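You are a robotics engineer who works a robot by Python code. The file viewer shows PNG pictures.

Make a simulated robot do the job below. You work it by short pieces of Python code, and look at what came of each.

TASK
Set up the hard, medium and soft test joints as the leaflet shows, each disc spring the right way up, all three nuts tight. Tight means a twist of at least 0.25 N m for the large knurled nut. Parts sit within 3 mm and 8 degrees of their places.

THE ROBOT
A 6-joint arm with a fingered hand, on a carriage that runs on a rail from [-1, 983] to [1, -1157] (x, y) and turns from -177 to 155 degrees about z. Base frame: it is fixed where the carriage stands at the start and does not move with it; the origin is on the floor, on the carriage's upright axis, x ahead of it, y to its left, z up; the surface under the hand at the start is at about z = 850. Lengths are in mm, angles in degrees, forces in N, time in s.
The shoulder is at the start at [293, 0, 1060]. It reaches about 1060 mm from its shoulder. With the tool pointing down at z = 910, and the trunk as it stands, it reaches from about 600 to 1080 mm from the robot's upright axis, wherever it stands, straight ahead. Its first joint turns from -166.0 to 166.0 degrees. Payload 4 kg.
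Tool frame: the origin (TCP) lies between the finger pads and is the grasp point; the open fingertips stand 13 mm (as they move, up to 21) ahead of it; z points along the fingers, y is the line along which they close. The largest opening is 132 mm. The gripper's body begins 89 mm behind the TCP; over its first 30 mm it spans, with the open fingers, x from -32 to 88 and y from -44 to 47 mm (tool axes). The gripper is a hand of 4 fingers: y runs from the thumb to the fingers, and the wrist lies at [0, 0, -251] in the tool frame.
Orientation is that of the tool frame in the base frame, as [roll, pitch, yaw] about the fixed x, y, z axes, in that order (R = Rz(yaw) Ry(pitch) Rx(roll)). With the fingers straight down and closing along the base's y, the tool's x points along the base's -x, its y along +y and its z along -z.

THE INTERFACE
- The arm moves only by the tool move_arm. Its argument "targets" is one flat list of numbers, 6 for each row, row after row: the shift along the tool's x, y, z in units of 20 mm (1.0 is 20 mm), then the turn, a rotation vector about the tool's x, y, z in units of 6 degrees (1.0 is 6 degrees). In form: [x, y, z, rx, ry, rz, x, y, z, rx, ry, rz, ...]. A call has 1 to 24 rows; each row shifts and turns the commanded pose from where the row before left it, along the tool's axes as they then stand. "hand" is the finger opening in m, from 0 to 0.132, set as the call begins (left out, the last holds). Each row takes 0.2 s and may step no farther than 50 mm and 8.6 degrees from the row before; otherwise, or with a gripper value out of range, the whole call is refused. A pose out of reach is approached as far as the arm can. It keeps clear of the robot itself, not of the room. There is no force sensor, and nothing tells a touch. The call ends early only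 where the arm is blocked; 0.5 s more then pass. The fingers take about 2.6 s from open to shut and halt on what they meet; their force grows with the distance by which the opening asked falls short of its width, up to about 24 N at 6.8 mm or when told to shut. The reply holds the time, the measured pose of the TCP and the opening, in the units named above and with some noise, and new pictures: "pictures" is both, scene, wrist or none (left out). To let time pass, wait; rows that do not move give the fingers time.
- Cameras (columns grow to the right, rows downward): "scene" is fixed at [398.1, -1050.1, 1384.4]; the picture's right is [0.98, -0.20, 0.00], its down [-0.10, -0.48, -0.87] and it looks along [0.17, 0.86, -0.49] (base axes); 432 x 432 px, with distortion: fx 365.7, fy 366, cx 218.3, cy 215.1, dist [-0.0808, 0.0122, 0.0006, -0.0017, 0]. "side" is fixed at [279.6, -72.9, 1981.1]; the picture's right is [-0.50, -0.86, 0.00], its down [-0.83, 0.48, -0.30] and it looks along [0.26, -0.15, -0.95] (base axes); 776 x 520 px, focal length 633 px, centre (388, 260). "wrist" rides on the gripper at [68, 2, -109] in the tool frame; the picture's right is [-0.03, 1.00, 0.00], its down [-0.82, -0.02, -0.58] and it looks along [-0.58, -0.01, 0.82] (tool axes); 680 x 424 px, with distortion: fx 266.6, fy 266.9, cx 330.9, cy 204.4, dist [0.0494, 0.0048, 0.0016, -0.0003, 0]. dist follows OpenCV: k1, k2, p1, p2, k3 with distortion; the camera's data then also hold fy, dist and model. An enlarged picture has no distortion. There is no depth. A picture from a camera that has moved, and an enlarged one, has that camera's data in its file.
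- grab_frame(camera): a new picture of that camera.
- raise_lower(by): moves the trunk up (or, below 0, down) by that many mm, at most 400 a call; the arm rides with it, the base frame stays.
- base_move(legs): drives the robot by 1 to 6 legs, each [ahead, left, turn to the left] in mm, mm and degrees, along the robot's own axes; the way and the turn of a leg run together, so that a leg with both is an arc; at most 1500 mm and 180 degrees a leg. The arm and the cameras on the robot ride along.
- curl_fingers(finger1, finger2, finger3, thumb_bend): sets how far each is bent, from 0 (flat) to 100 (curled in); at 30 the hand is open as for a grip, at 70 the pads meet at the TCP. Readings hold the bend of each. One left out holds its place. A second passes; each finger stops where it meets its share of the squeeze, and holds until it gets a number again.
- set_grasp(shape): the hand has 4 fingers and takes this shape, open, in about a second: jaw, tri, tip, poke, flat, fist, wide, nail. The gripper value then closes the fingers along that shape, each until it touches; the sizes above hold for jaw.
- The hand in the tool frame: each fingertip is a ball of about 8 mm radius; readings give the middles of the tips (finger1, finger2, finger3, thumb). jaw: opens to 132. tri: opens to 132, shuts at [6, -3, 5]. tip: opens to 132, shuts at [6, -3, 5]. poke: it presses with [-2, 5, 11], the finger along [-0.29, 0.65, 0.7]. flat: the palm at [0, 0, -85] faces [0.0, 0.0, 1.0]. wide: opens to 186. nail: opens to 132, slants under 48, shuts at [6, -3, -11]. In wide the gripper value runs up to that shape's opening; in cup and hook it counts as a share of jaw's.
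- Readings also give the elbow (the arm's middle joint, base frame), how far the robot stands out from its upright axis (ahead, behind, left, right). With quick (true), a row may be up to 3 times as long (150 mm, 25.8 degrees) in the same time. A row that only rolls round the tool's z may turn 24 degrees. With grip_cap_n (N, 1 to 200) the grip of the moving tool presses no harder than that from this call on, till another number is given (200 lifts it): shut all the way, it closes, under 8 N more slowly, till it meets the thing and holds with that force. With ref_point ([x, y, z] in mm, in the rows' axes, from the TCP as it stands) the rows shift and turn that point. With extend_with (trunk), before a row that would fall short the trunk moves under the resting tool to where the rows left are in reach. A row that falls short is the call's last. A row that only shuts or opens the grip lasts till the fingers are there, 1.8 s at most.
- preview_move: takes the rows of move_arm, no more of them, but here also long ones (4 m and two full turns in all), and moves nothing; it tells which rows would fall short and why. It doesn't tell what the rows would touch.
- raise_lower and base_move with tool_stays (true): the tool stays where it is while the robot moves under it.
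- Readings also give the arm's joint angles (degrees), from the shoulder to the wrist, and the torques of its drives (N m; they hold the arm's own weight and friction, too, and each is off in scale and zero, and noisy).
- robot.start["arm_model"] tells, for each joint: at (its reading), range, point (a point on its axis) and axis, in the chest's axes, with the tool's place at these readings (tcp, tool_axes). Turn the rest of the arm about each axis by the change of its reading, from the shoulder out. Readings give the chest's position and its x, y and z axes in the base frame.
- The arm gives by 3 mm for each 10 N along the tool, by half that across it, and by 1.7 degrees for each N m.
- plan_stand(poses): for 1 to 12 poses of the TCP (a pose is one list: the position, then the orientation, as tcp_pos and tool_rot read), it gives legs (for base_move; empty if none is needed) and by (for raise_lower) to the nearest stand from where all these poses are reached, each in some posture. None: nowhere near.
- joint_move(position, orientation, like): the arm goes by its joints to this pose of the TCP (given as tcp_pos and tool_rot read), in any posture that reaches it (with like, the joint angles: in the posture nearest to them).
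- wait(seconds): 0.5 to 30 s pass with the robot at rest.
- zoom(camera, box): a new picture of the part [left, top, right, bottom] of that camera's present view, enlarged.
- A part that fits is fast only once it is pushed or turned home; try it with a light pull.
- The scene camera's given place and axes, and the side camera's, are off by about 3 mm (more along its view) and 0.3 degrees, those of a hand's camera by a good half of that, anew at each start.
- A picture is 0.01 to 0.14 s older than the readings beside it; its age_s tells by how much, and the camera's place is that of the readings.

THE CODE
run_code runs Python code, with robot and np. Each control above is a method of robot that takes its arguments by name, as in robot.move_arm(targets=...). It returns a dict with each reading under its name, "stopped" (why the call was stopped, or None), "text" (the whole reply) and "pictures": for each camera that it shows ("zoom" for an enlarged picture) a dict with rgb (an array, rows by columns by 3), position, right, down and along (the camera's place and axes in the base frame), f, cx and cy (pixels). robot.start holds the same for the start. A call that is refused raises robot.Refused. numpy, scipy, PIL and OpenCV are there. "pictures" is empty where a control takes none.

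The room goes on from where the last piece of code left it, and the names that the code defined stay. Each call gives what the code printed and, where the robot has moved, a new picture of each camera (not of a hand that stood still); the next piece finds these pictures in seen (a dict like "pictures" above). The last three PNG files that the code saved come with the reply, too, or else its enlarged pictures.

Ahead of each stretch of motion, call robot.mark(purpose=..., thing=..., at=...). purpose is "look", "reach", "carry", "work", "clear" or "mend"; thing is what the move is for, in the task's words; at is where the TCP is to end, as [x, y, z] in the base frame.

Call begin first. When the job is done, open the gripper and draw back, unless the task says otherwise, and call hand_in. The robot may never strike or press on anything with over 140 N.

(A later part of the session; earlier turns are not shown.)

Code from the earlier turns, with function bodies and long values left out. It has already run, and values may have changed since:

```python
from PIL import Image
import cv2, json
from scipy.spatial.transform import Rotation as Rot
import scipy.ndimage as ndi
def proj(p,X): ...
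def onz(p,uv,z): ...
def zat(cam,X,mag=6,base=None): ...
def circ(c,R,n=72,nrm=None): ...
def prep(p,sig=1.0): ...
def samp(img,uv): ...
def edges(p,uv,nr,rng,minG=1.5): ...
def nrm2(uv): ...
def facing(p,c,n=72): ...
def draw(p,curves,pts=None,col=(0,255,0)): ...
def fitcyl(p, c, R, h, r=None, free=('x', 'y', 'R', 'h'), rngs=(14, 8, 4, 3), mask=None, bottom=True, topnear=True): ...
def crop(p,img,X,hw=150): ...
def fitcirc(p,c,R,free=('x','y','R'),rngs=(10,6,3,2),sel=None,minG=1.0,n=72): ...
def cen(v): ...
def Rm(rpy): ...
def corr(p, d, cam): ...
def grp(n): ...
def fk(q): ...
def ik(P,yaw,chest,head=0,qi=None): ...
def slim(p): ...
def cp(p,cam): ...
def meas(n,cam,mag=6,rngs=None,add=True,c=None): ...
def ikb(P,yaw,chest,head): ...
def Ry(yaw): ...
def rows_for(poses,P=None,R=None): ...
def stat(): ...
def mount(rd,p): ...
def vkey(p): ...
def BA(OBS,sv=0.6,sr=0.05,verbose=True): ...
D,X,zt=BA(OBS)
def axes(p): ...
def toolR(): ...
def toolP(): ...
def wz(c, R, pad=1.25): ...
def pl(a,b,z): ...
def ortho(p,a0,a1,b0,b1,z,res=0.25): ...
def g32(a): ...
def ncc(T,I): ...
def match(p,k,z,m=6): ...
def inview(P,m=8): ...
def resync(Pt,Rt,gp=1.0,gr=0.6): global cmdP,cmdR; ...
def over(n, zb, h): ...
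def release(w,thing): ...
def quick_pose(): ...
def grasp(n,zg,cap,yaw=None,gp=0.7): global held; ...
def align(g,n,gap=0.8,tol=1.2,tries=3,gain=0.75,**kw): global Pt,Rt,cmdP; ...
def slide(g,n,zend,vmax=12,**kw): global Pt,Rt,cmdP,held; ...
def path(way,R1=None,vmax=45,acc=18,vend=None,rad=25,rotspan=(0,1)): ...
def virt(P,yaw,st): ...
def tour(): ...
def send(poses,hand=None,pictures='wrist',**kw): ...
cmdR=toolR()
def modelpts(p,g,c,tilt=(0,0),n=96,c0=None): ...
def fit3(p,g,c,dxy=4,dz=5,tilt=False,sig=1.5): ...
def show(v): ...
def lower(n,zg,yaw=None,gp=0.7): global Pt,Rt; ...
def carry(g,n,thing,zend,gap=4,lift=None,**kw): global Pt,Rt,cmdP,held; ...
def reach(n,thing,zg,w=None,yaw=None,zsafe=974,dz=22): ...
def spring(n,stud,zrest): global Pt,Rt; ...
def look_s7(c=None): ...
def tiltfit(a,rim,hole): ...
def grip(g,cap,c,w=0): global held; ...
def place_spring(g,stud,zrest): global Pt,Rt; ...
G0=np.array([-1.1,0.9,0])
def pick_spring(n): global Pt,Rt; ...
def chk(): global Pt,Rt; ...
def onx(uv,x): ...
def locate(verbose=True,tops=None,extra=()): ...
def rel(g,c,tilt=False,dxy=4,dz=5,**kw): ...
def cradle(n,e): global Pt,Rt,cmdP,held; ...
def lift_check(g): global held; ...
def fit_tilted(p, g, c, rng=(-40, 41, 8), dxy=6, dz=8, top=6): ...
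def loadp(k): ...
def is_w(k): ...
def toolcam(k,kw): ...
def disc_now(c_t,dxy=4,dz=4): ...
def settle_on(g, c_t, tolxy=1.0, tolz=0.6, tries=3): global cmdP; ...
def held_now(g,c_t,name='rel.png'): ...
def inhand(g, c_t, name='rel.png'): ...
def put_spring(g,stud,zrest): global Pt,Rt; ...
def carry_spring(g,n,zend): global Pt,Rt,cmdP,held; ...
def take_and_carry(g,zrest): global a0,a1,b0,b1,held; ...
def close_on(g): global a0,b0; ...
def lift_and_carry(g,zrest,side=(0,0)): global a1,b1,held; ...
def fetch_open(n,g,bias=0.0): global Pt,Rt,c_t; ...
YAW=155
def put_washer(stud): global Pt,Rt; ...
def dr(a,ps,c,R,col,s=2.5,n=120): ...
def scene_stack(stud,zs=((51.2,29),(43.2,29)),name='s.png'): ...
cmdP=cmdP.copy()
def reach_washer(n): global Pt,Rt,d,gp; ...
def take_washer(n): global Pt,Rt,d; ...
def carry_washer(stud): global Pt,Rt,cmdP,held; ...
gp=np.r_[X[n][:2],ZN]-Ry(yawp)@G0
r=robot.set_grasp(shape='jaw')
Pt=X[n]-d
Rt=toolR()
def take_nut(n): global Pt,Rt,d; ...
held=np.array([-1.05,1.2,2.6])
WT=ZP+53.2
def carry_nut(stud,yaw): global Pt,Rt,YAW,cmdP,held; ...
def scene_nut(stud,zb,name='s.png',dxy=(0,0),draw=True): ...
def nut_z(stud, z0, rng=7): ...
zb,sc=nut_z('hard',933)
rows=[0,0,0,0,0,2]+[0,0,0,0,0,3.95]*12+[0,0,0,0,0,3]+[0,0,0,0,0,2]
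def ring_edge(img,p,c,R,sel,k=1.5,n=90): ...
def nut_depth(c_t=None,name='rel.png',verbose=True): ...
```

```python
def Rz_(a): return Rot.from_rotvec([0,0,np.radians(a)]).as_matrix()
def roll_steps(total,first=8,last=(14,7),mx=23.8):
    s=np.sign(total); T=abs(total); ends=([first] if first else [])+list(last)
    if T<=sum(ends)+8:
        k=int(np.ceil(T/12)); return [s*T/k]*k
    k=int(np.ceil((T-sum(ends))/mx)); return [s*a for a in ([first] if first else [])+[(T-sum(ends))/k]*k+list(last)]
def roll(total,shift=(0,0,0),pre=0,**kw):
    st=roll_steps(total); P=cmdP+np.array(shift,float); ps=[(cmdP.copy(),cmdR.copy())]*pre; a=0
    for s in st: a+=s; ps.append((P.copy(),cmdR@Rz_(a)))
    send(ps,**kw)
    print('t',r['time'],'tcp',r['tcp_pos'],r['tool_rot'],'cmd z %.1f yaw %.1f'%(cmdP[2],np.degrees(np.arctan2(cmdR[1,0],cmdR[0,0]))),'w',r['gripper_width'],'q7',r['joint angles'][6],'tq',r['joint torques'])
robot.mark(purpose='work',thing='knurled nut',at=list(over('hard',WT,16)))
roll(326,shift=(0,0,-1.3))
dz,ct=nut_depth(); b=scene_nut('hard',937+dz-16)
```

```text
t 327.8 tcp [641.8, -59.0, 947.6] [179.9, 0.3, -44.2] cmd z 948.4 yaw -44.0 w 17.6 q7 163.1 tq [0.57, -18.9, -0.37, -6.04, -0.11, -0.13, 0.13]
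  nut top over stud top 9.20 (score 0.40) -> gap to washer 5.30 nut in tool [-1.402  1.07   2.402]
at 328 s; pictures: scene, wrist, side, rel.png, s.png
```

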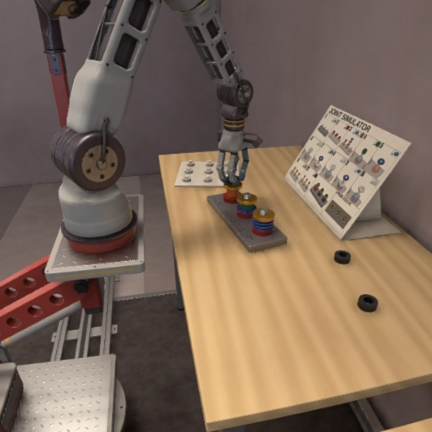

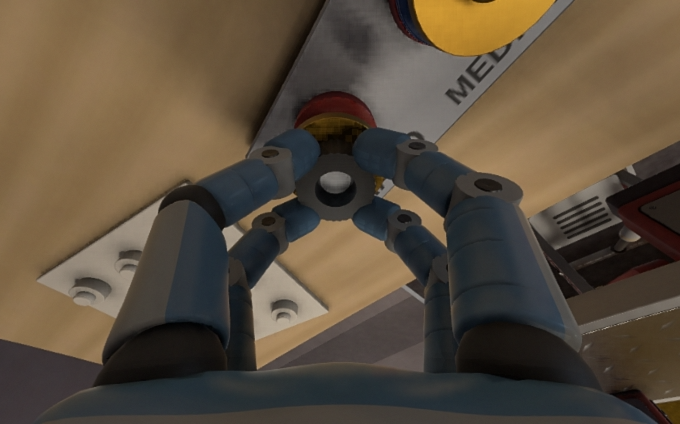

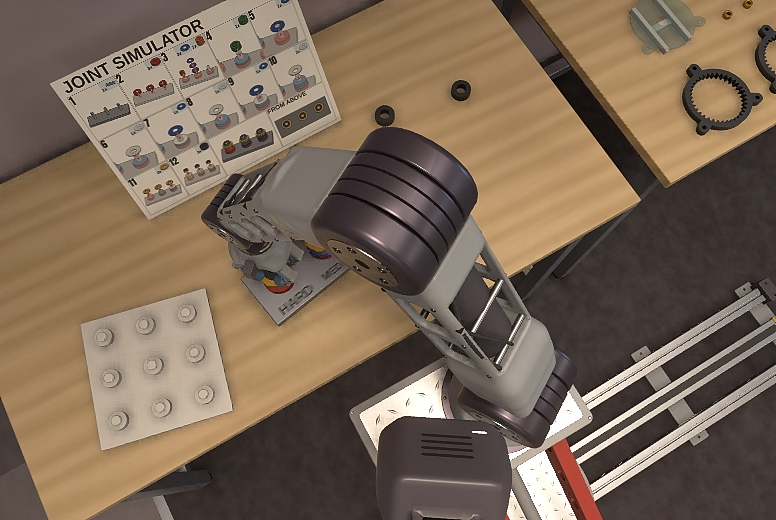

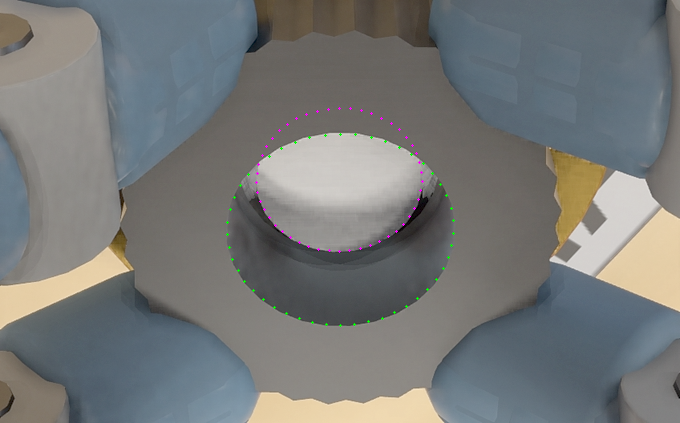

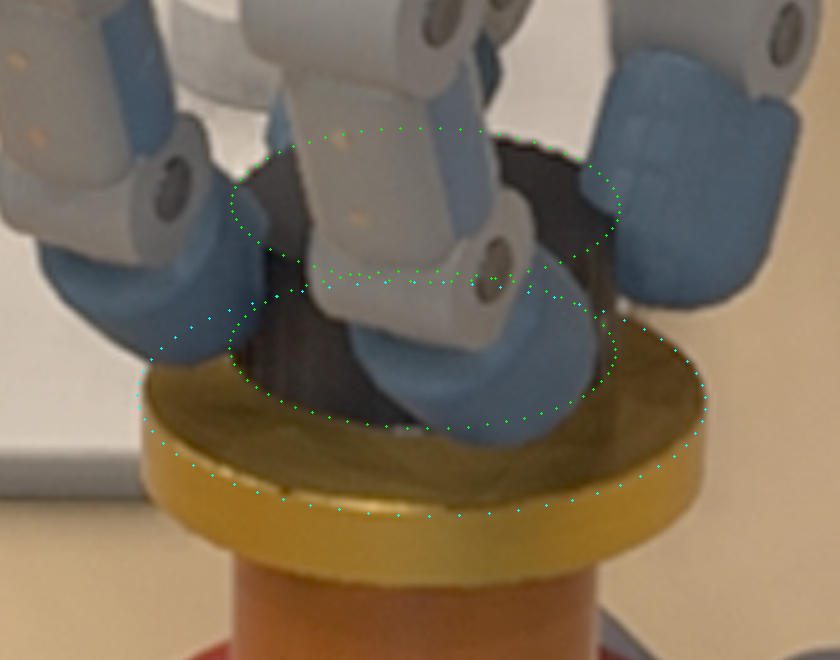

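```python
send([(cmdP.copy(),cmdR)],hand=29); print(r['time'],r['gripper_width'])
assert r['gripper_width']>25
roll(-326)
dz,ct=nut_depth(); b=scene_nut('hard',937+dz-16)
d,v=rel('n',toolP()+toolR()@ct,dxy=2,dz=3); print(toolR().T@d,show(v))
```

```text
329.1 30.2
t 332.7 tcp [641.6, -58.1, 946.7] [179.9, 0.3, -77.9] cmd z 948.4 yaw -78.0 w 30.0 q7 -163.3 tq [-0.16, -17.3, -0.17, -5.26, 0.08, -0.28, -0.04]
  nut top over stud top 9.20 (score 0.38) -> gap to washer 5.30 nut in tool [-1.424  2.258  2.405]
[-1.137  2.256  2.058] {'x': 641.61, 'y': -57.48, 'z': 946.41, 'tx': -0.0, 'ty': 0.0, 'score': 0.7, 'rms': 0.22, 'n': 117.0}
at 333 s; pictures: scene, wrist, side, rel.png, s.png
```

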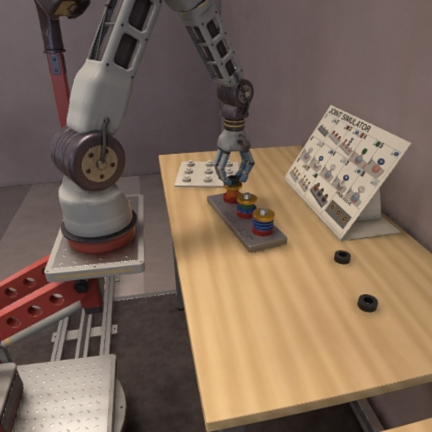

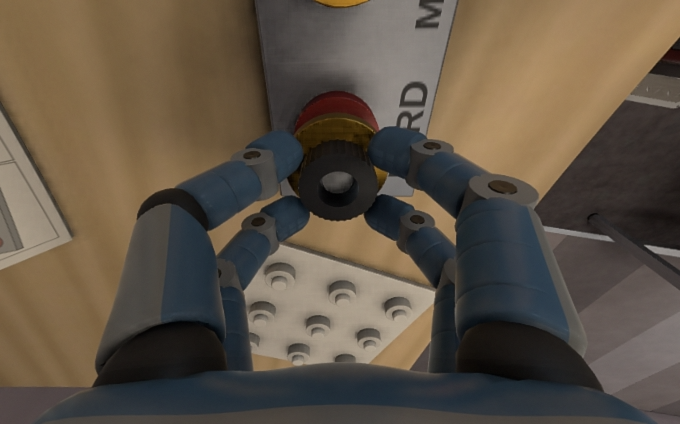

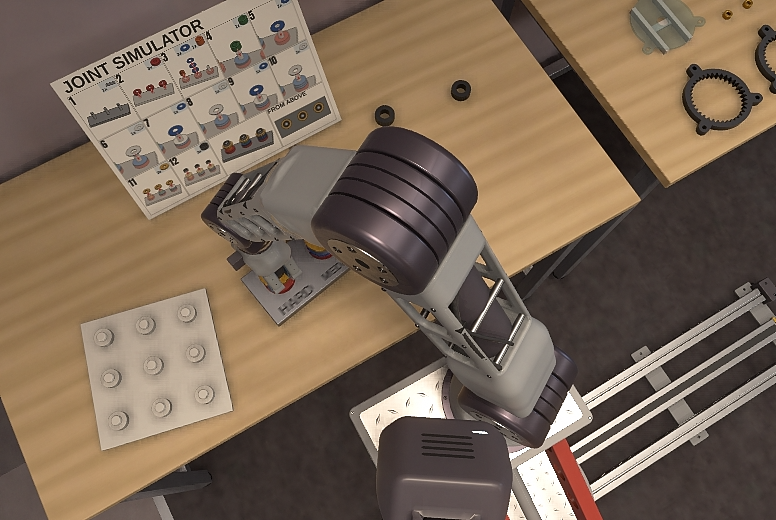

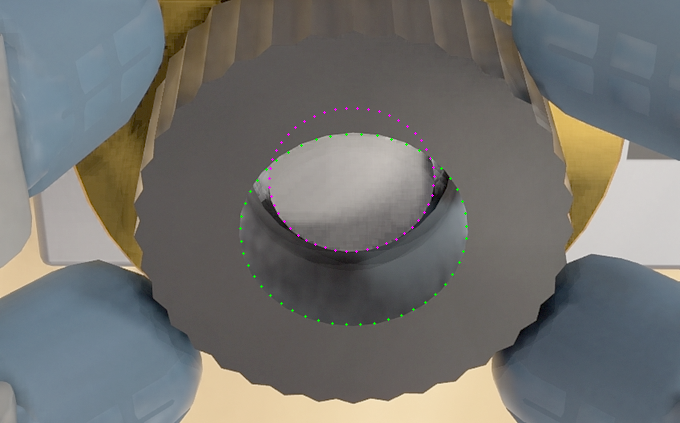

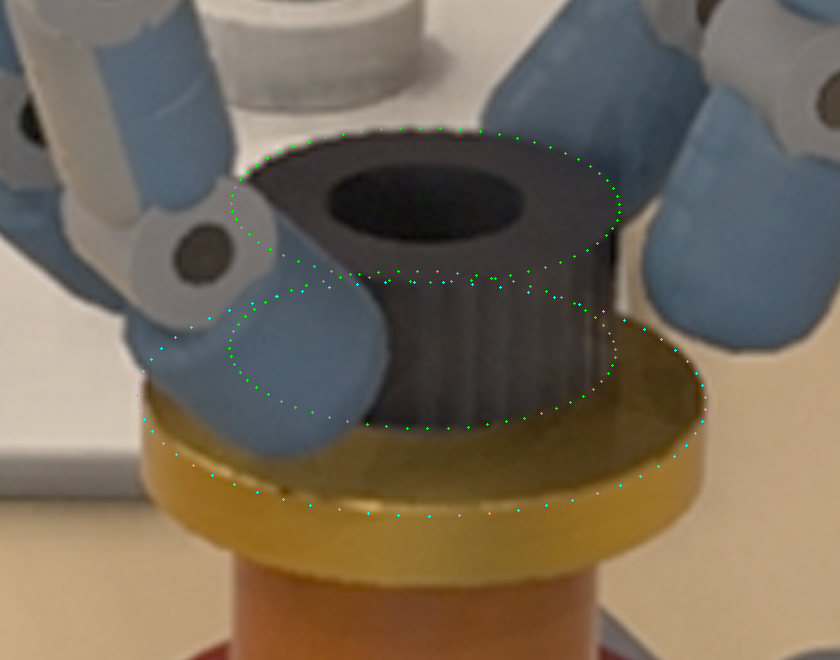

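```python
AX=np.array([-1.3,1.0])
def roll(total,shift=(0,0,0),end=(0,0,0),pre=0,**kw):
    st=roll_steps(total); P=cmdP+np.array(shift,float); ps=[(cmdP.copy(),cmdR.copy())]*pre; a=0
    for i,s in enumerate(st):
        a+=s; ps.append((P+(np.array(end,float) if i==len(st)-1 else 0),cmdR@Rz_(a)))
    send(ps,**kw)
    print('t',r['time'],'tcp',r['tcp_pos'],r['tool_rot'],'cmd z %.1f yaw %.1f'%(cmdP[2],np.degrees(np.arctan2(cmdR[1,0],cmdR[0,0]))),'w',r['gripper_width'],'q7',r['joint angles'][6],'tq',r['joint torques'])
def regrip(ct,cap=18):
    e=ct[:2]-AX; mv=toolR()@np.r_[0.6*e,0] if np.linalg.norm(e)>0.9 else np.zeros(3)
    send([(cmdP+mv,cmdR)]*(3 if mv.any() else 1),hand=0,grip_cap_n=cap); print('gripped',r['time'],r['gripper_width'],r['joint torques'])
regrip(ct)
roll(326,shift=(0,0,-1.0),end=(0,0,-0.9))
dz,ct=nut_depth()
```

```text
gripped 334.8 17.5 [0.94, -20.94, -0.34, -6.65, 0.13, 0.02, -0.03]
t 338.5 tcp [642.6, -57.6, 944.8] [-179.8, 0.3, -44.3] cmd z 946.5 yaw -44.0 w 17.3 q7 163.1 tq [1.66, -20.94, -0.6, -6.37, -0.52, 0.24, 0.1]
  nut top over stud top 7.60 (score 0.40) -> gap to washer 3.70 nut in tool [-2.115  1.299  2.406]
at 338 s; pictures: scene, wrist, side, rel.png
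```

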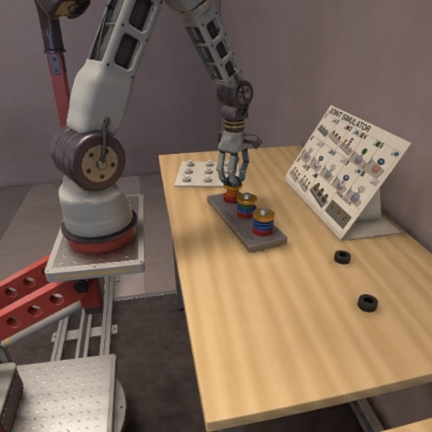

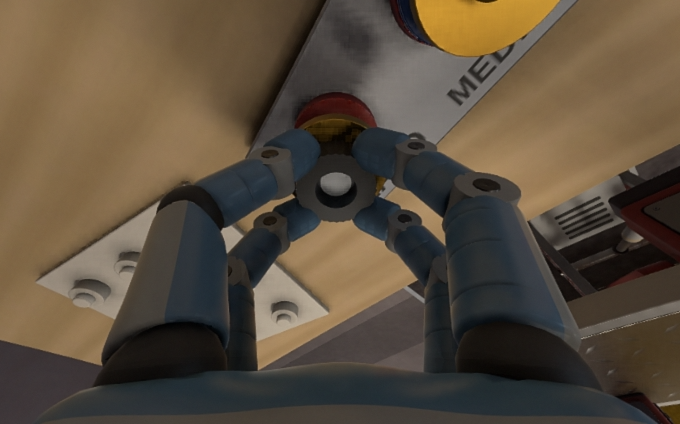

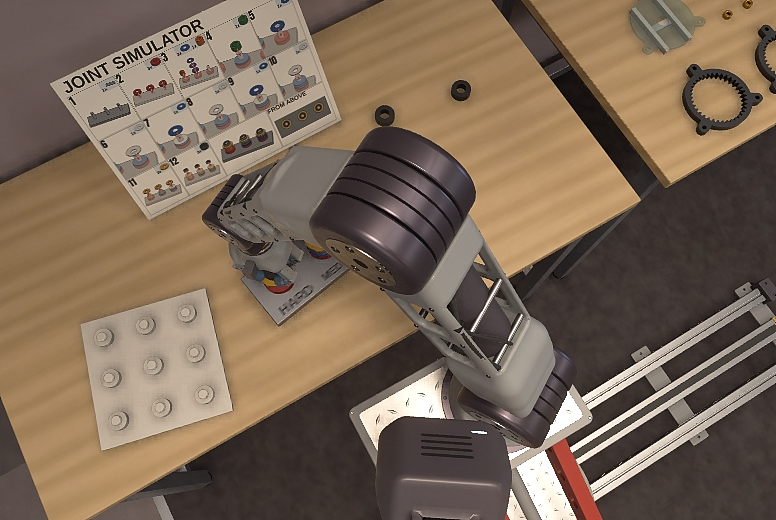

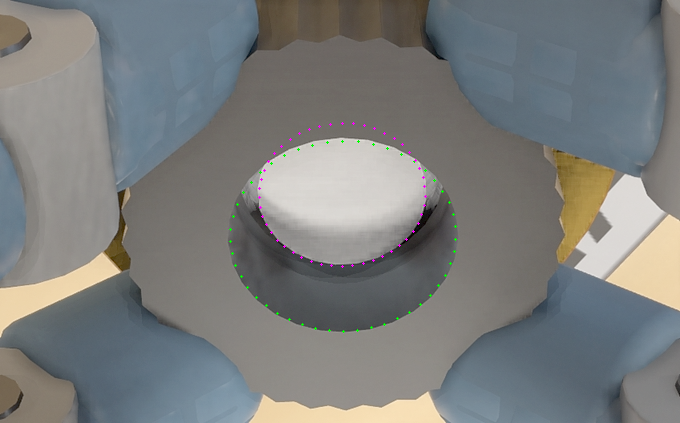

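```python
def wind_back(total=-326):
    global ct
    send([(cmdP.copy(),cmdR)],hand=29,pictures='none'); assert r['gripper_width']>25
    roll(total)
    d,v=rel('n',toolP()+toolR()@np.r_[AX,2.4],dxy=3,dz=3); ct=toolR().T@d; print('  free nut in tool',ct,round(v['score'],2))
    dz,_=nut_depth(ct); return dz
def regrip(ct,cap=18,zt=2.6):
    e=ct[:2]-AX; e=0.6*e if np.linalg.norm(e)>0.9 else np.zeros(2); ez=ct[2]-zt; ez=0.7*ez if abs(ez)>0.8 else 0
    mv=toolR()@np.r_[e,ez]
    send([(cmdP+mv,cmdR)]*(3 if mv.any() else 1),hand=0,grip_cap_n=cap); print('gripped',mv,r['time'],r['gripper_width'],r['joint torques'])
dz=wind_back()
regrip(ct)
roll(326,shift=(0,0,-0.9),end=(0,0,-0.9))
dz,ct=nut_depth(); b=scene_nut('hard',937+dz-16)
```

```text
t 344.2 tcp [641.4, -59.6, 945.4] [179.8, 0.0, -77.8] cmd z 946.5 yaw -78.0 w 29.6 q7 -162.8 tq [0.79, -18.45, -0.09, -5.35, -0.04, -0.16, 0.03]
  free nut in tool [-1.802  0.318  1.076] 0.75
  nut top over stud top 7.80 (score 0.39) -> gap to washer 3.90 nut in tool [-1.771  0.306  1.076]
gripped [0.004 0.001 1.067] 345.3 19.3 [0.78, -18.72, -0.08, -5.44, 0.06, -0.21, 0.0]
t 348.9 tcp [642.2, -59.5, 945.3] [-180.0, 0.3, -44.2] cmd z 945.7 yaw -44.0 w 18.8 q7 163.0 tq [-1.15, -18.85, -0.42, -5.1, 0.47, 0.07, 0.06]
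  nut top over stud top 6.10 (score 0.40) -> gap to washer 2.20 nut in tool [-1.912  0.287  2.404]
at 349 s; pictures: scene, wrist, side, rel.png, s.png
```

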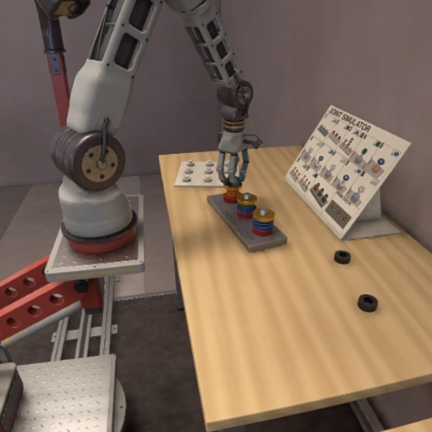

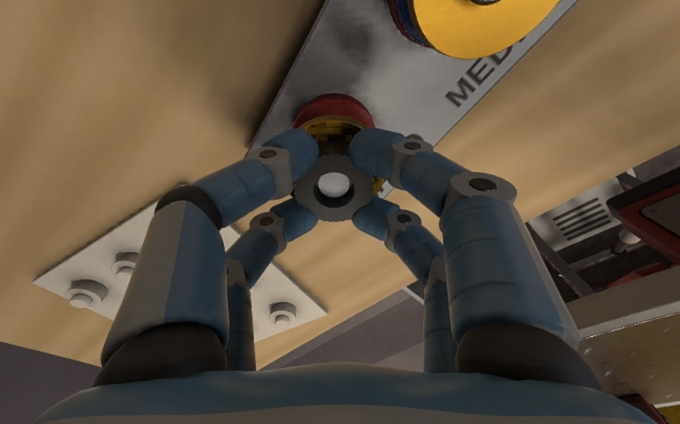

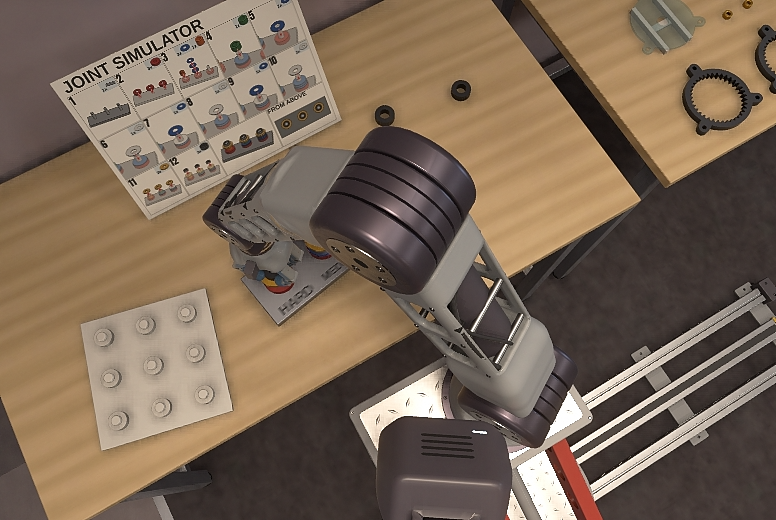

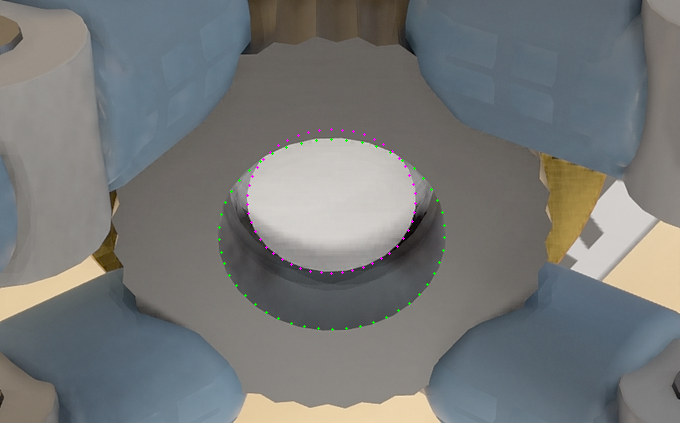

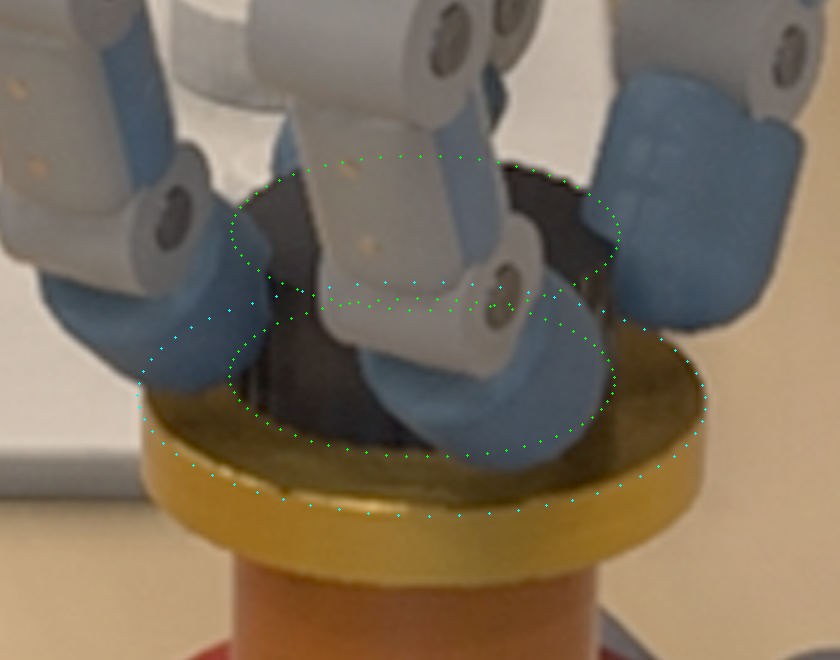

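```python
dz=wind_back()
regrip(ct,cap=16)
roll(220,shift=(0,0,-0.5),end=(0,0,-0.5))
dz,ct=nut_depth()
if abs(r['joint torques'][6])<0.22:
    roll(106,shift=(0,0,-0.4)); dz,ct=nut_depth()
b=scene_nut('hard',937+dz-16)
```

```text
t 353.9 tcp [640.6, -60.0, 945.5] [179.9, 0.1, -77.7] cmd z 945.7 yaw -78.0 w 27.8 q7 -163.0 tq [0.53, -18.07, -0.03, -5.32, 0.0, -0.24, 0.07]
  free nut in tool [-1.098  0.772  2.037] 0.75
  nut top over stud top 6.50 (score 0.40) -> gap to washer 2.60 nut in tool [-1.101  0.792  2.037]
gripped [0. 0. 0.] 355.7 18.4 [-0.12, -20.39, -0.37, -6.53, -0.08, -0.31, 0.06]
t 358.4 tcp [641.8, -58.5, 944.8] [-180.0, 0.1, 61.9] cmd z 944.7 yaw 62.0 w 17.7 q7 57.7 tq [-0.8, -20.93, -0.28, -5.89, 0.38, 0.32, -0.03]
  nut top over stud top 5.20 (score 0.40) -> gap to washer 1.30 nut in tool [-1.491  0.997  2.402]
t 360.2 tcp [640.8, -58.7, 944.4] [-180.0, -0.1, -44.2] cmd z 944.3 yaw -44.0 w 17.6 q7 163.7 tq [0.58, -20.51, -0.19, -4.84, -0.16, 0.48, 0.07]
  nut top over stud top 4.80 (score 0.40) -> gap to washer 0.90 nut in tool [-1.472  0.46   2.403]
at 360 s; pictures: scene, wrist, side, rel.png, s.png
```

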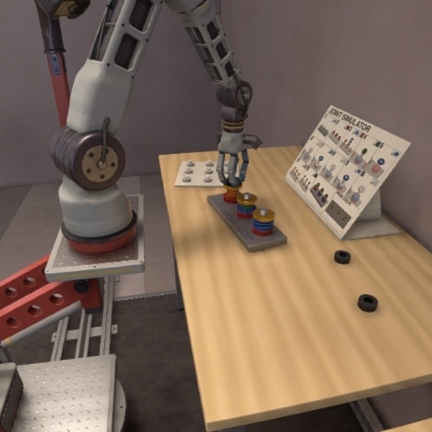

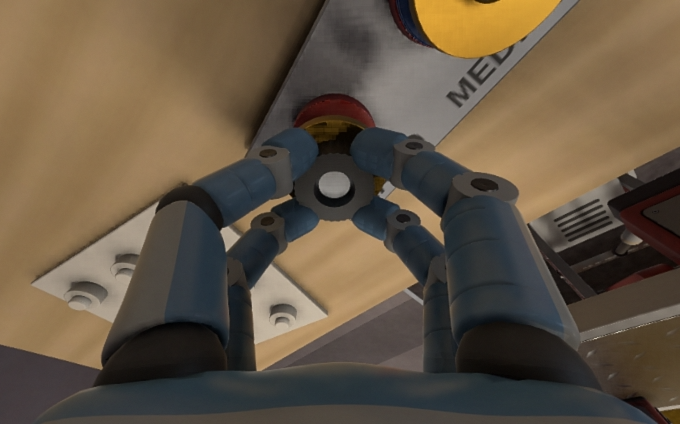

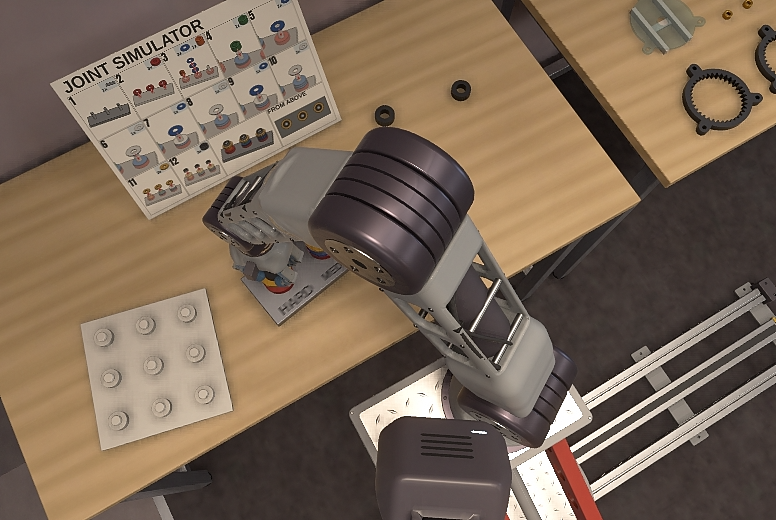

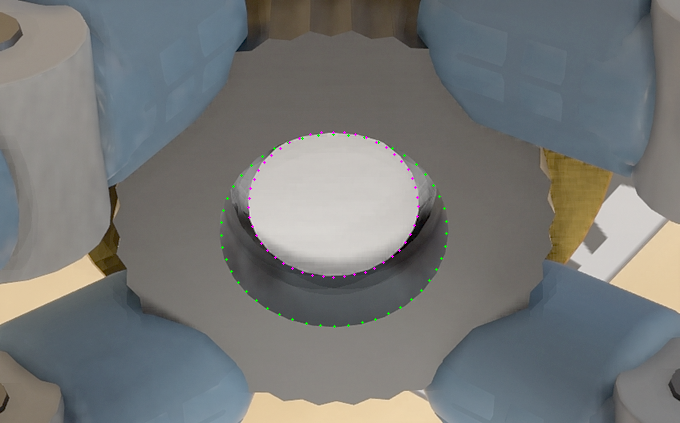

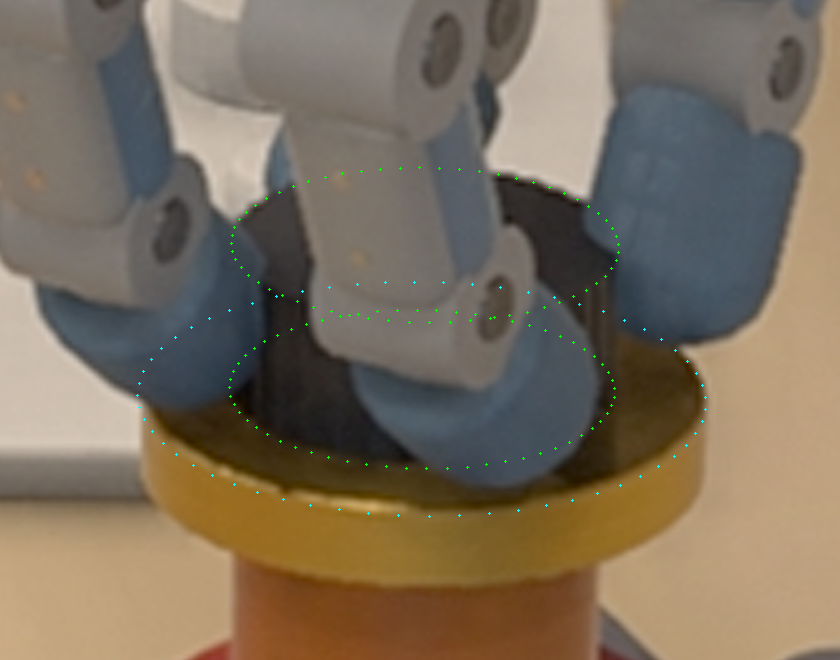

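```python
dz=wind_back()
regrip(ct,cap=16)
tot=0
while tot<300:
    roll(50,shift=(0,0,-0.15)); tot+=50
    dz,ct=nut_depth()
    if abs(r['joint torques'][6])>0.2: break
print(tot)
```

```text
t 365.7 tcp [640.1, -58.4, 943.7] [179.9, 0.2, -77.7] cmd z 944.3 yaw -78.0 w 28.8 q7 -163.1 tq [0.29, -17.82, -0.18, -5.6, 0.03, -0.11, 0.05]
  free nut in tool [-0.754 -0.172  2.053] 0.74
  nut top over stud top 5.00 (score 0.40) -> gap to washer 1.10 nut in tool [-0.759 -0.141  2.053]
gripped [ 0.757 -0.17  -0.004] 367.4 17.8 [0.77, -19.96, -0.36, -5.92, -0.07, -0.35, 0.07]
t 368.6 tcp [643.3, -57.5, 943.0] [179.9, 0.1, -127.9] cmd z 944.2 yaw -128.0 w 17.6 q7 -112.6 tq [2.15, -19.68, -0.3, -5.27, -0.46, 0.21, 0.05]
  nut top over stud top 4.60 (score 0.40) -> gap to washer 0.70 nut in tool [-1.018  1.627  2.402]
t 370.5 tcp [643.3, -57.6, 943.1] [180.0, 0.0, -177.8] cmd z 944.0 yaw -178.0 w 18.5 q7 -62.6 tq [0.38, -20.97, -0.35, -6.63, 0.01, -0.22, 0.02]
  nut top over stud top 4.40 (score 0.40) -> gap to washer 0.50 nut in tool [-0.738  1.19   2.403]
t 371.7 tcp [643.2, -58.0, 942.9] [-179.9, 0.1, 132.2] cmd z 943.9 yaw 132.0 w 18.5 q7 -12.6 tq [0.61, -20.84, -0.06, -6.98, 0.09, -0.36, 0.06]
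  nut top over stud top 4.30 (score 0.40) -> gap to washer 0.40 nut in tool [-0.833  1.065  2.401]
t 373.0 tcp [641.5, -58.7, 943.2] [-179.8, 0.0, 82.5] cmd z 943.7 yaw 82.0 w 18.1 q7 36.8 tq [1.96, -21.43, -0.36, -6.02, 0.01, -0.02, 0.34]
  nut top over stud top 3.90 (score 0.40) -> gap to washer -0.00 nut in tool [-0.617  0.85   2.4  ]
200
at 373 s; pictures: scene, wrist, side, rel.png
```

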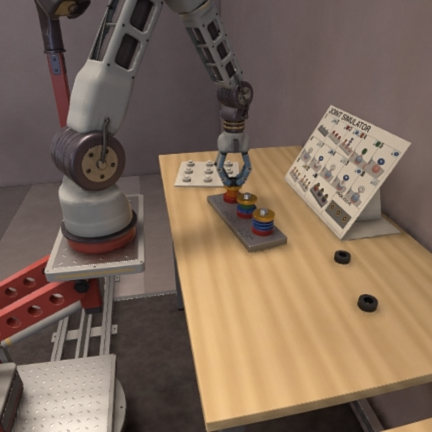

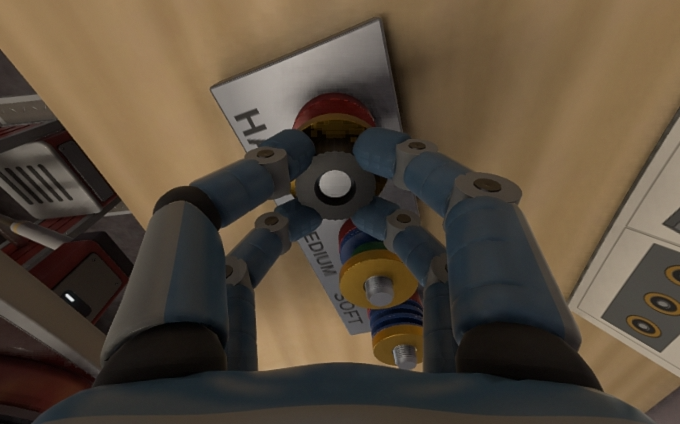

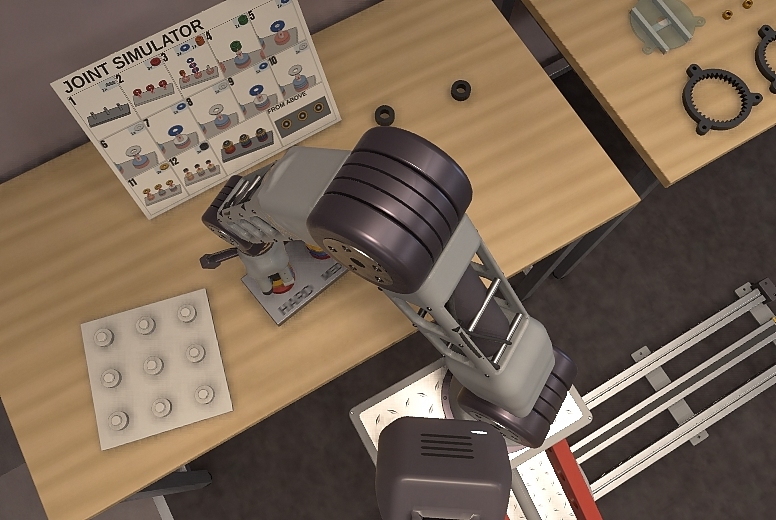

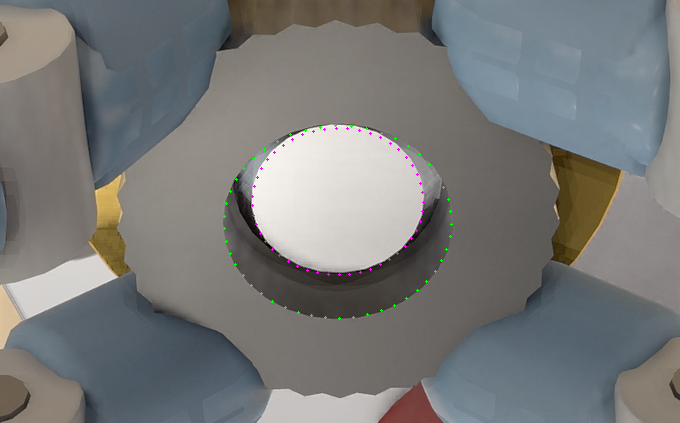

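```python
def knurl(ct,Ns=(36,),name=None):
    c=toolP()+toolR()@ct; p=wz(c,19.65,1.15)
    rgb=np.asarray(p['rgb']).astype(np.float32); img=np.log(cv2.GaussianBlur(rgb,(0,0),1.0)+8)
    th=np.radians(np.arange(0,360,0.5)); u=np.stack([np.cos(th),np.sin(th),0*th],1); ut=u@toolR()
    m=(ut[:,0]>0.95)|(ut[:,0]<-0.95)|(abs(ut[:,1])>0.97)
    def samp(R):
        Q=proj(p,c+u*R); return np.stack([ndi.map_coordinates(img[...,k],[Q[:,1],Q[:,0]],order=1) for k in range(3)],1)
    ref=samp(18.2); s=np.mean([np.minimum(np.linalg.norm(samp(R)-ref,axis=1),0.25) for R in np.arange(18.8,20.6,0.1)],0)
    s=-(s-ndi.uniform_filter1d(s,20,mode='wrap')); out={}
    for N in Ns:
        z=(s*np.exp(1j*N*th))[m].sum(); out[N]=(round(float(np.degrees(np.angle(z))/N%(360/N)),2),round(float(abs(z)/abs(s[m]).sum()),2))
    return out
print(knurl(ct,Ns=(30,32,36,40,42,48)))
k0=knurl(ct)
send([(cmdP.copy(),cmdR@Rz_(a)) for a in (0,3,6,8)],hand=0,grip_cap_n=200)
dz,ct=nut_depth(); print(r['time'],r['tool_rot'],r['gripper_width'],r['joint torques'],r['fingertips'],k0,knurl(ct))
```

```text
{30: (11.43, 0.09), 32: (3.21, 0.63), 36: (1.97, 0.77), 40: (1.02, 0.6), 42: (7.36, 0.03), 48: (2.73, 0.03)}
  nut top over stud top 3.90 (score 0.40) -> gap to washer -0.00 nut in tool [-0.735  0.654  2.403]
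374.4 [-179.7, 0.2, 74.7] 18.2 [2.03, -21.0, -0.13, -8.1, 0.14, -0.63, 0.5] [[18.8, 15.9, 4.7], [-18.4, 14.9, 4.1], [-18.0, -15.0, 5.1], [19.3, -16.3, 4.5]] {36: (1.97, 0.77)} {36: (4.64, 0.76)}
at 374 s; pictures: scene, wrist, side, rel.png
```

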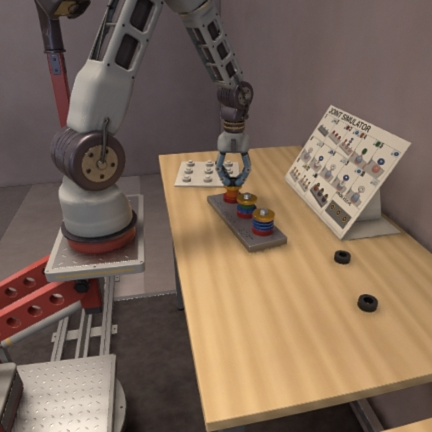

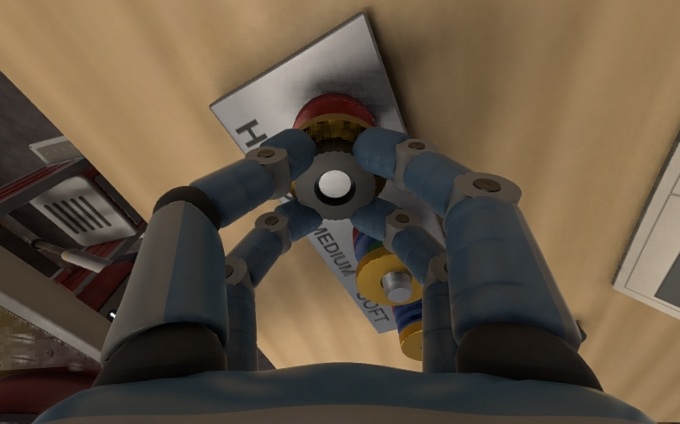

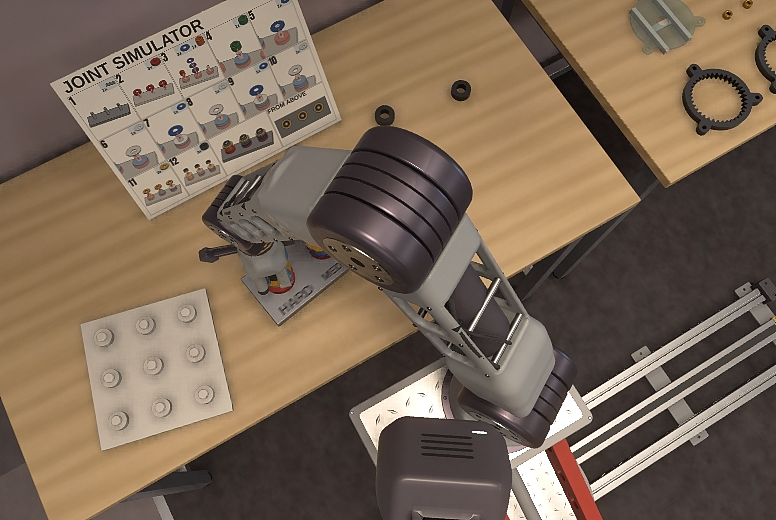

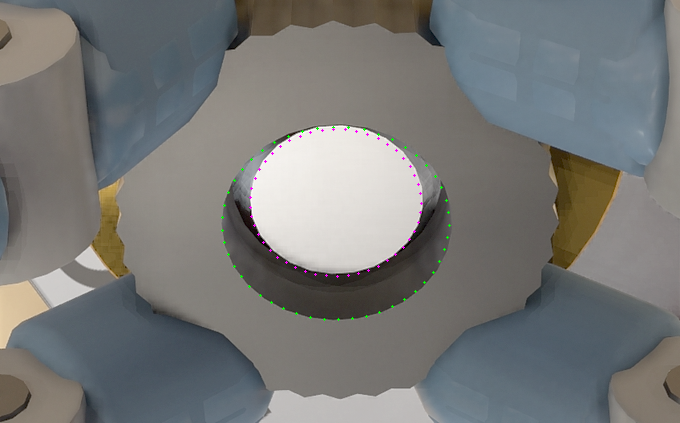

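```python
def let_go():
    robot.mark(purpose='clear',thing='knurled nut',at=[cmdP[0],cmdP[1],980])
    send([(cmdP.copy(),cmdR)],hand=36); print('open',r['time'],r['gripper_width'],r['joint torques'],r['tool_rot']); assert r['gripper_width']>27
def reach_nut(n,yaw):
    global Pt,Rt,gp,d
    g='n'; gp=np.r_[X[n][:2],X[n][2]+2.5]-Ry(yaw)@G0; robot.mark(purpose='reach',thing='knurled nut',at=list(gp))
    send(path([np.r_[cmdP[:2],982],np.r_[gp[:2],962],gp+[0,0,20]],Ry(yaw),rad=[20,55],rotspan=(0.06,0.92))); stat()
    d,v=rel(g,X[n],dxy=5,dz=3); Pt=X[n]-d; Rt=toolR(); print('part in tool',Rt.T@d,'tcp-aim',Pt-gp,'readings',quick_pose()[0]-gp,show(v)); Image.fromarray(v['img']).save('rel.png')
    assert v['score']>0.55 and np.linalg.norm(Pt-quick_pose()[0])<4
let_go()
dz,ct=nut_depth(); print(knurl(ct))
resync(quick_pose()[0]+[0,0,0.4],toolR(),0.0,0.6)
print(cmdP,toolP(),r['tcp_pos'])
```

```text
open 376.4 37.5 [0.31, -18.48, -0.06, -4.9, 0.02, -0.27, 0.03] [-179.8, 0.1, 74.0]
  nut top over stud top 4.10 (score 0.40) -> gap to washer 0.20 nut in tool [-0.394 -0.056  2.405]
{36: (5.61, 0.79)}
[644.728 -59.228 943.738] [642.065 -58.867 944.005] [642.7, -59.7, 944.3]
at 376 s; pictures: scene, wrist, side, rel.png
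```

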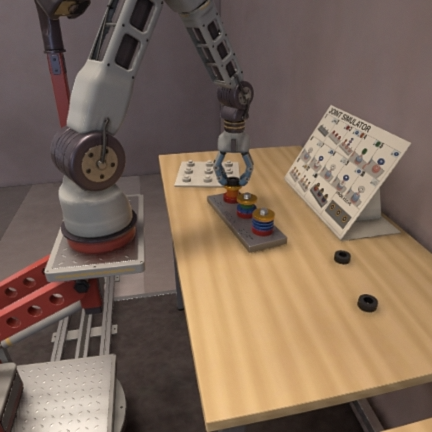

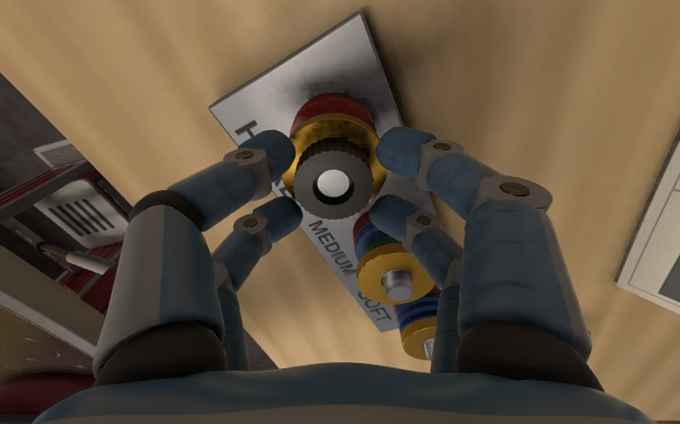

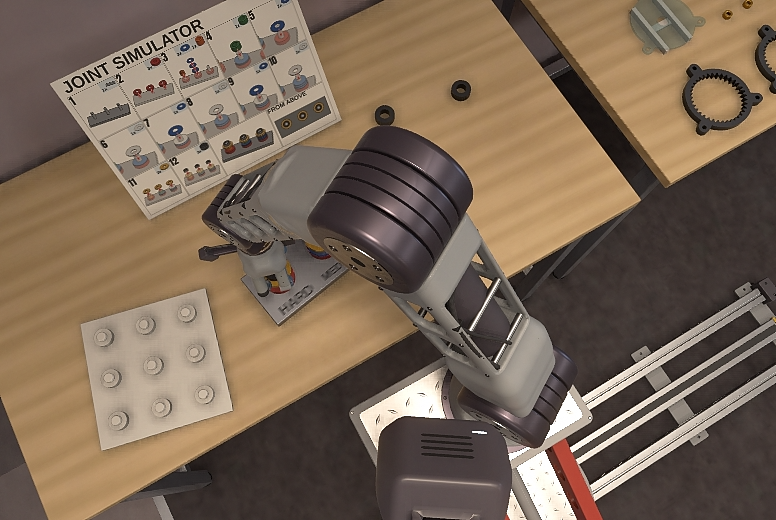

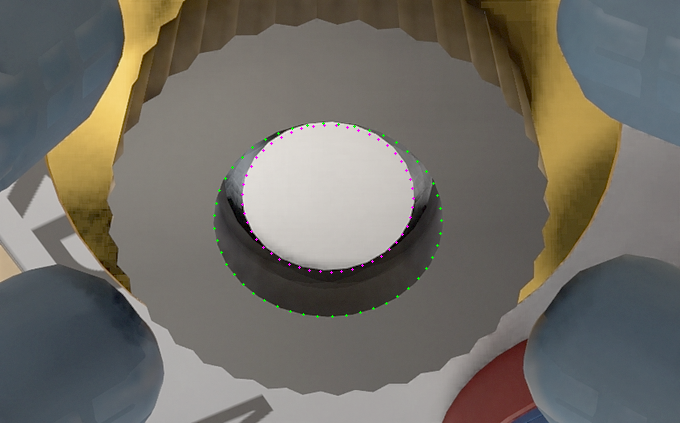

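```python
def yawoff(yaw): return (Ry(170)-Ry(yaw))@G0
n='n2'; yawp=185
cmdP=quick_pose()[0]+[0,0,0.2]+yawoff(yawp)
reach_nut(n,yawp)
v=take_nut(n)
```

```text
t 380.9 cmd [ 842.632 -394.971  888.081] tcp [843.8, -394.2, 888.0] [-179.8, -0.1, -175.0] w 37.5 q [11.2, 42.9, 0.0, 97.3, -0.2, 39.9, -107.0] tq [0.2, -25.8, -0.04, -6.46, -0.03, -0.3, 0.06] chest [267.1, -270.2, 1118.7]
   tips [[17.7, 27.7, 4.8], [-18.3, 25.9, 5.1], [-17.9, -25.6, 4.6], [18.4, -25.9, 4.8]]
part in tool [ 1.048  1.419 23.023] tcp-aim [ 2.184 -0.331 20.523] readings [ 1.136  0.324 20.62 ] {'x': 842.57, 'y': -393.77, 'z': 866.38, 'tx': -0.0, 'ty': -0.0, 'score': 0.76, 'rms': 0.22, 'n': 120.0}
part in tool [-1.549  1.447  1.866] tcp-aim [-0.396 -0.585 -0.632] {'x': 843.9, 'y': -392.92, 'z': 865.44, 'tx': -0.0, 'ty': -0.0, 'score': 0.74, 'rms': 0.21, 'n': 109.0} [0.11, -27.52, -0.21, -5.88, 0.0, -0.15, 0.03]
t 383.6 cmd [ 841.104 -394.739  867.558] tcp [840.6, -395.1, 866.9] [-179.8, -0.1, -175.0] w 21.8 q [11.3, 44.7, 0.0, 97.9, -0.2, 37.5, -107.1] tq [0.63, -27.0, -0.4, -6.22, -0.05, -0.24, -0.03] chest [267.2, -270.2, 1118.7]
   tips [[17.5, 18.0, 4.7], [-17.9, 18.8, 4.7], [-17.6, -18.5, 5.2], [19.0, -17.4, 4.6]]
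held [-1.392  1.248  1.819] {'x': 843.66, 'y': -393.04, 'z': 865.79, 'tx': -0.0, 'ty': -0.0, 'score': 0.65, 'rms': 0.15, 'n': 121.0, 'tilt': 0.33}
at 384 s; pictures: scene, wrist, side, rel.png
```

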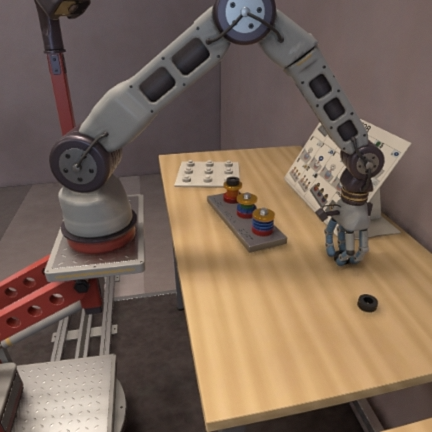

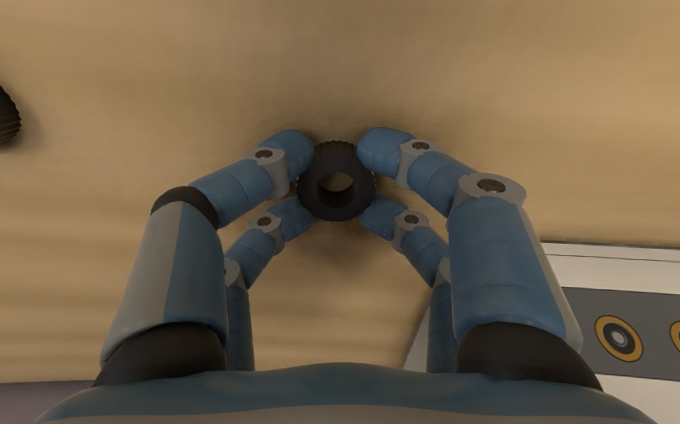

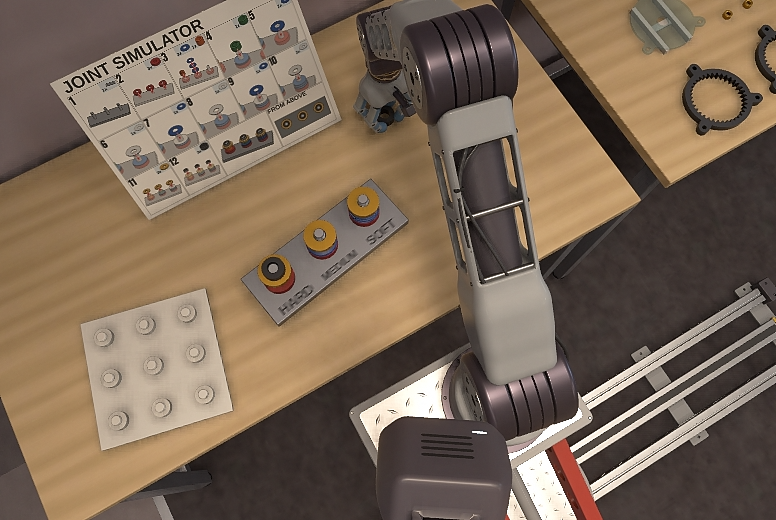

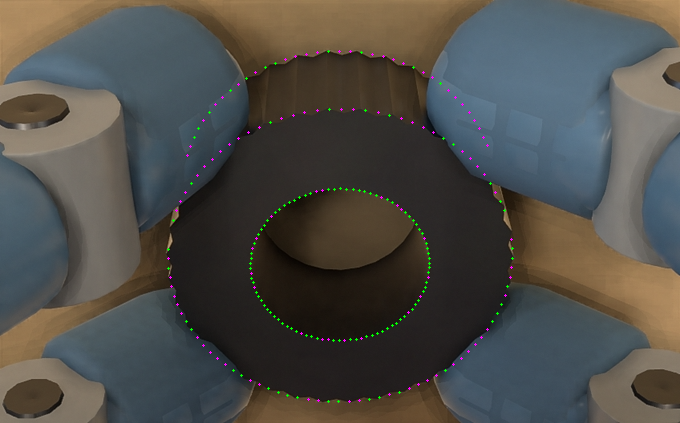

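```python
def carry_nut(stud,yaw):
    global held,Pt,Rt,cmdP,YAW
    YAW=yaw; g='n'; h=16; robot.mark(purpose='carry',thing='knurled nut',at=list(over(stud,X[stud][2]-4,h)))
    if r['gripper_width']>19.5:
        send([(cmdP.copy(),cmdR)]*2); print('w',r['gripper_width']); assert r['gripper_width']<20.5
        a,b,s_,t=inhand(g,held); held=a
    resync(quick_pose()[0]+[0,0,0.4],toolR(),0.7,0.3); cmdP=cmdP+yawoff(yaw)
    hov=over(stud,X[stud][2]+4,h); zs=978
    keep=cmdP.copy(); ps=[(keep+[0,0,4],cmdR),(keep+[0,0,13],cmdR)]; cmdP=ps[-1][0]
    L=np.linalg.norm((hov-cmdP)[:2])
    ps+=path([np.r_[cmdP[:2],zs],np.r_[hov[:2],zs],hov],Ry(YAW),vmax=42,acc=26,rad=[min(70,0.4*L),17],rotspan=(0.1,0.92)); cmdP=keep
    send(ps); stat()
    a,b,s_,t=inhand(g,held); assert s_>0.4 and t<4 and np.linalg.norm(a-held)<2,'lost'
    held=0.85*a+0.15*b
    Pt,Rt=locate(); err=Pt+Rt@(held+[0,0,h])-X[stud]; print('off cmd',Pt-cmdP,'underside - stud top',err)
    scene_nut(stud,937+err[2])
    return err
err=carry_nut('med',269)
```

```text
w 20.0
  in hand: at fixed depth [-1.749  1.742  1.819] free [-1.583  1.709  1.555] tilt 0.5 -0.1 score 0.53 w 20.0
t 388.2 cmd [ 663.087 -157.93   958.788] tcp [659.5, -156.8, 959.0] [179.9, 0.2, -91.0] w 19.0 q [-16.8, 18.9, 0.0, 129.1, 0.5, 32.0, -163.6] tq [0.87, -17.38, -0.19, -5.5, 0.1, -0.25, -0.01] chest [267.2, -270.2, 1118.6]
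   tips [[17.9, 16.1, 4.3], [-18.0, 17.1, 4.1], [-18.1, -16.0, 4.3], [19.4, -14.0, 4.3]]
  in hand: at fixed depth [-1.894  1.468  1.819] free [-1.372  1.492  0.993] tilt -0.3 0.6 score 0.48 w 19.0
locate ['t2', 'hard'] shift [ 0.771  0.103 -1.666] sd [0.301 0.259 0.272] res 0.8
off cmd [-0.018  0.308 -2.782] underside - stud top [0.21  0.453 1.354]
at 388 s; pictures: scene, wrist, side, rel.png, s.png
```

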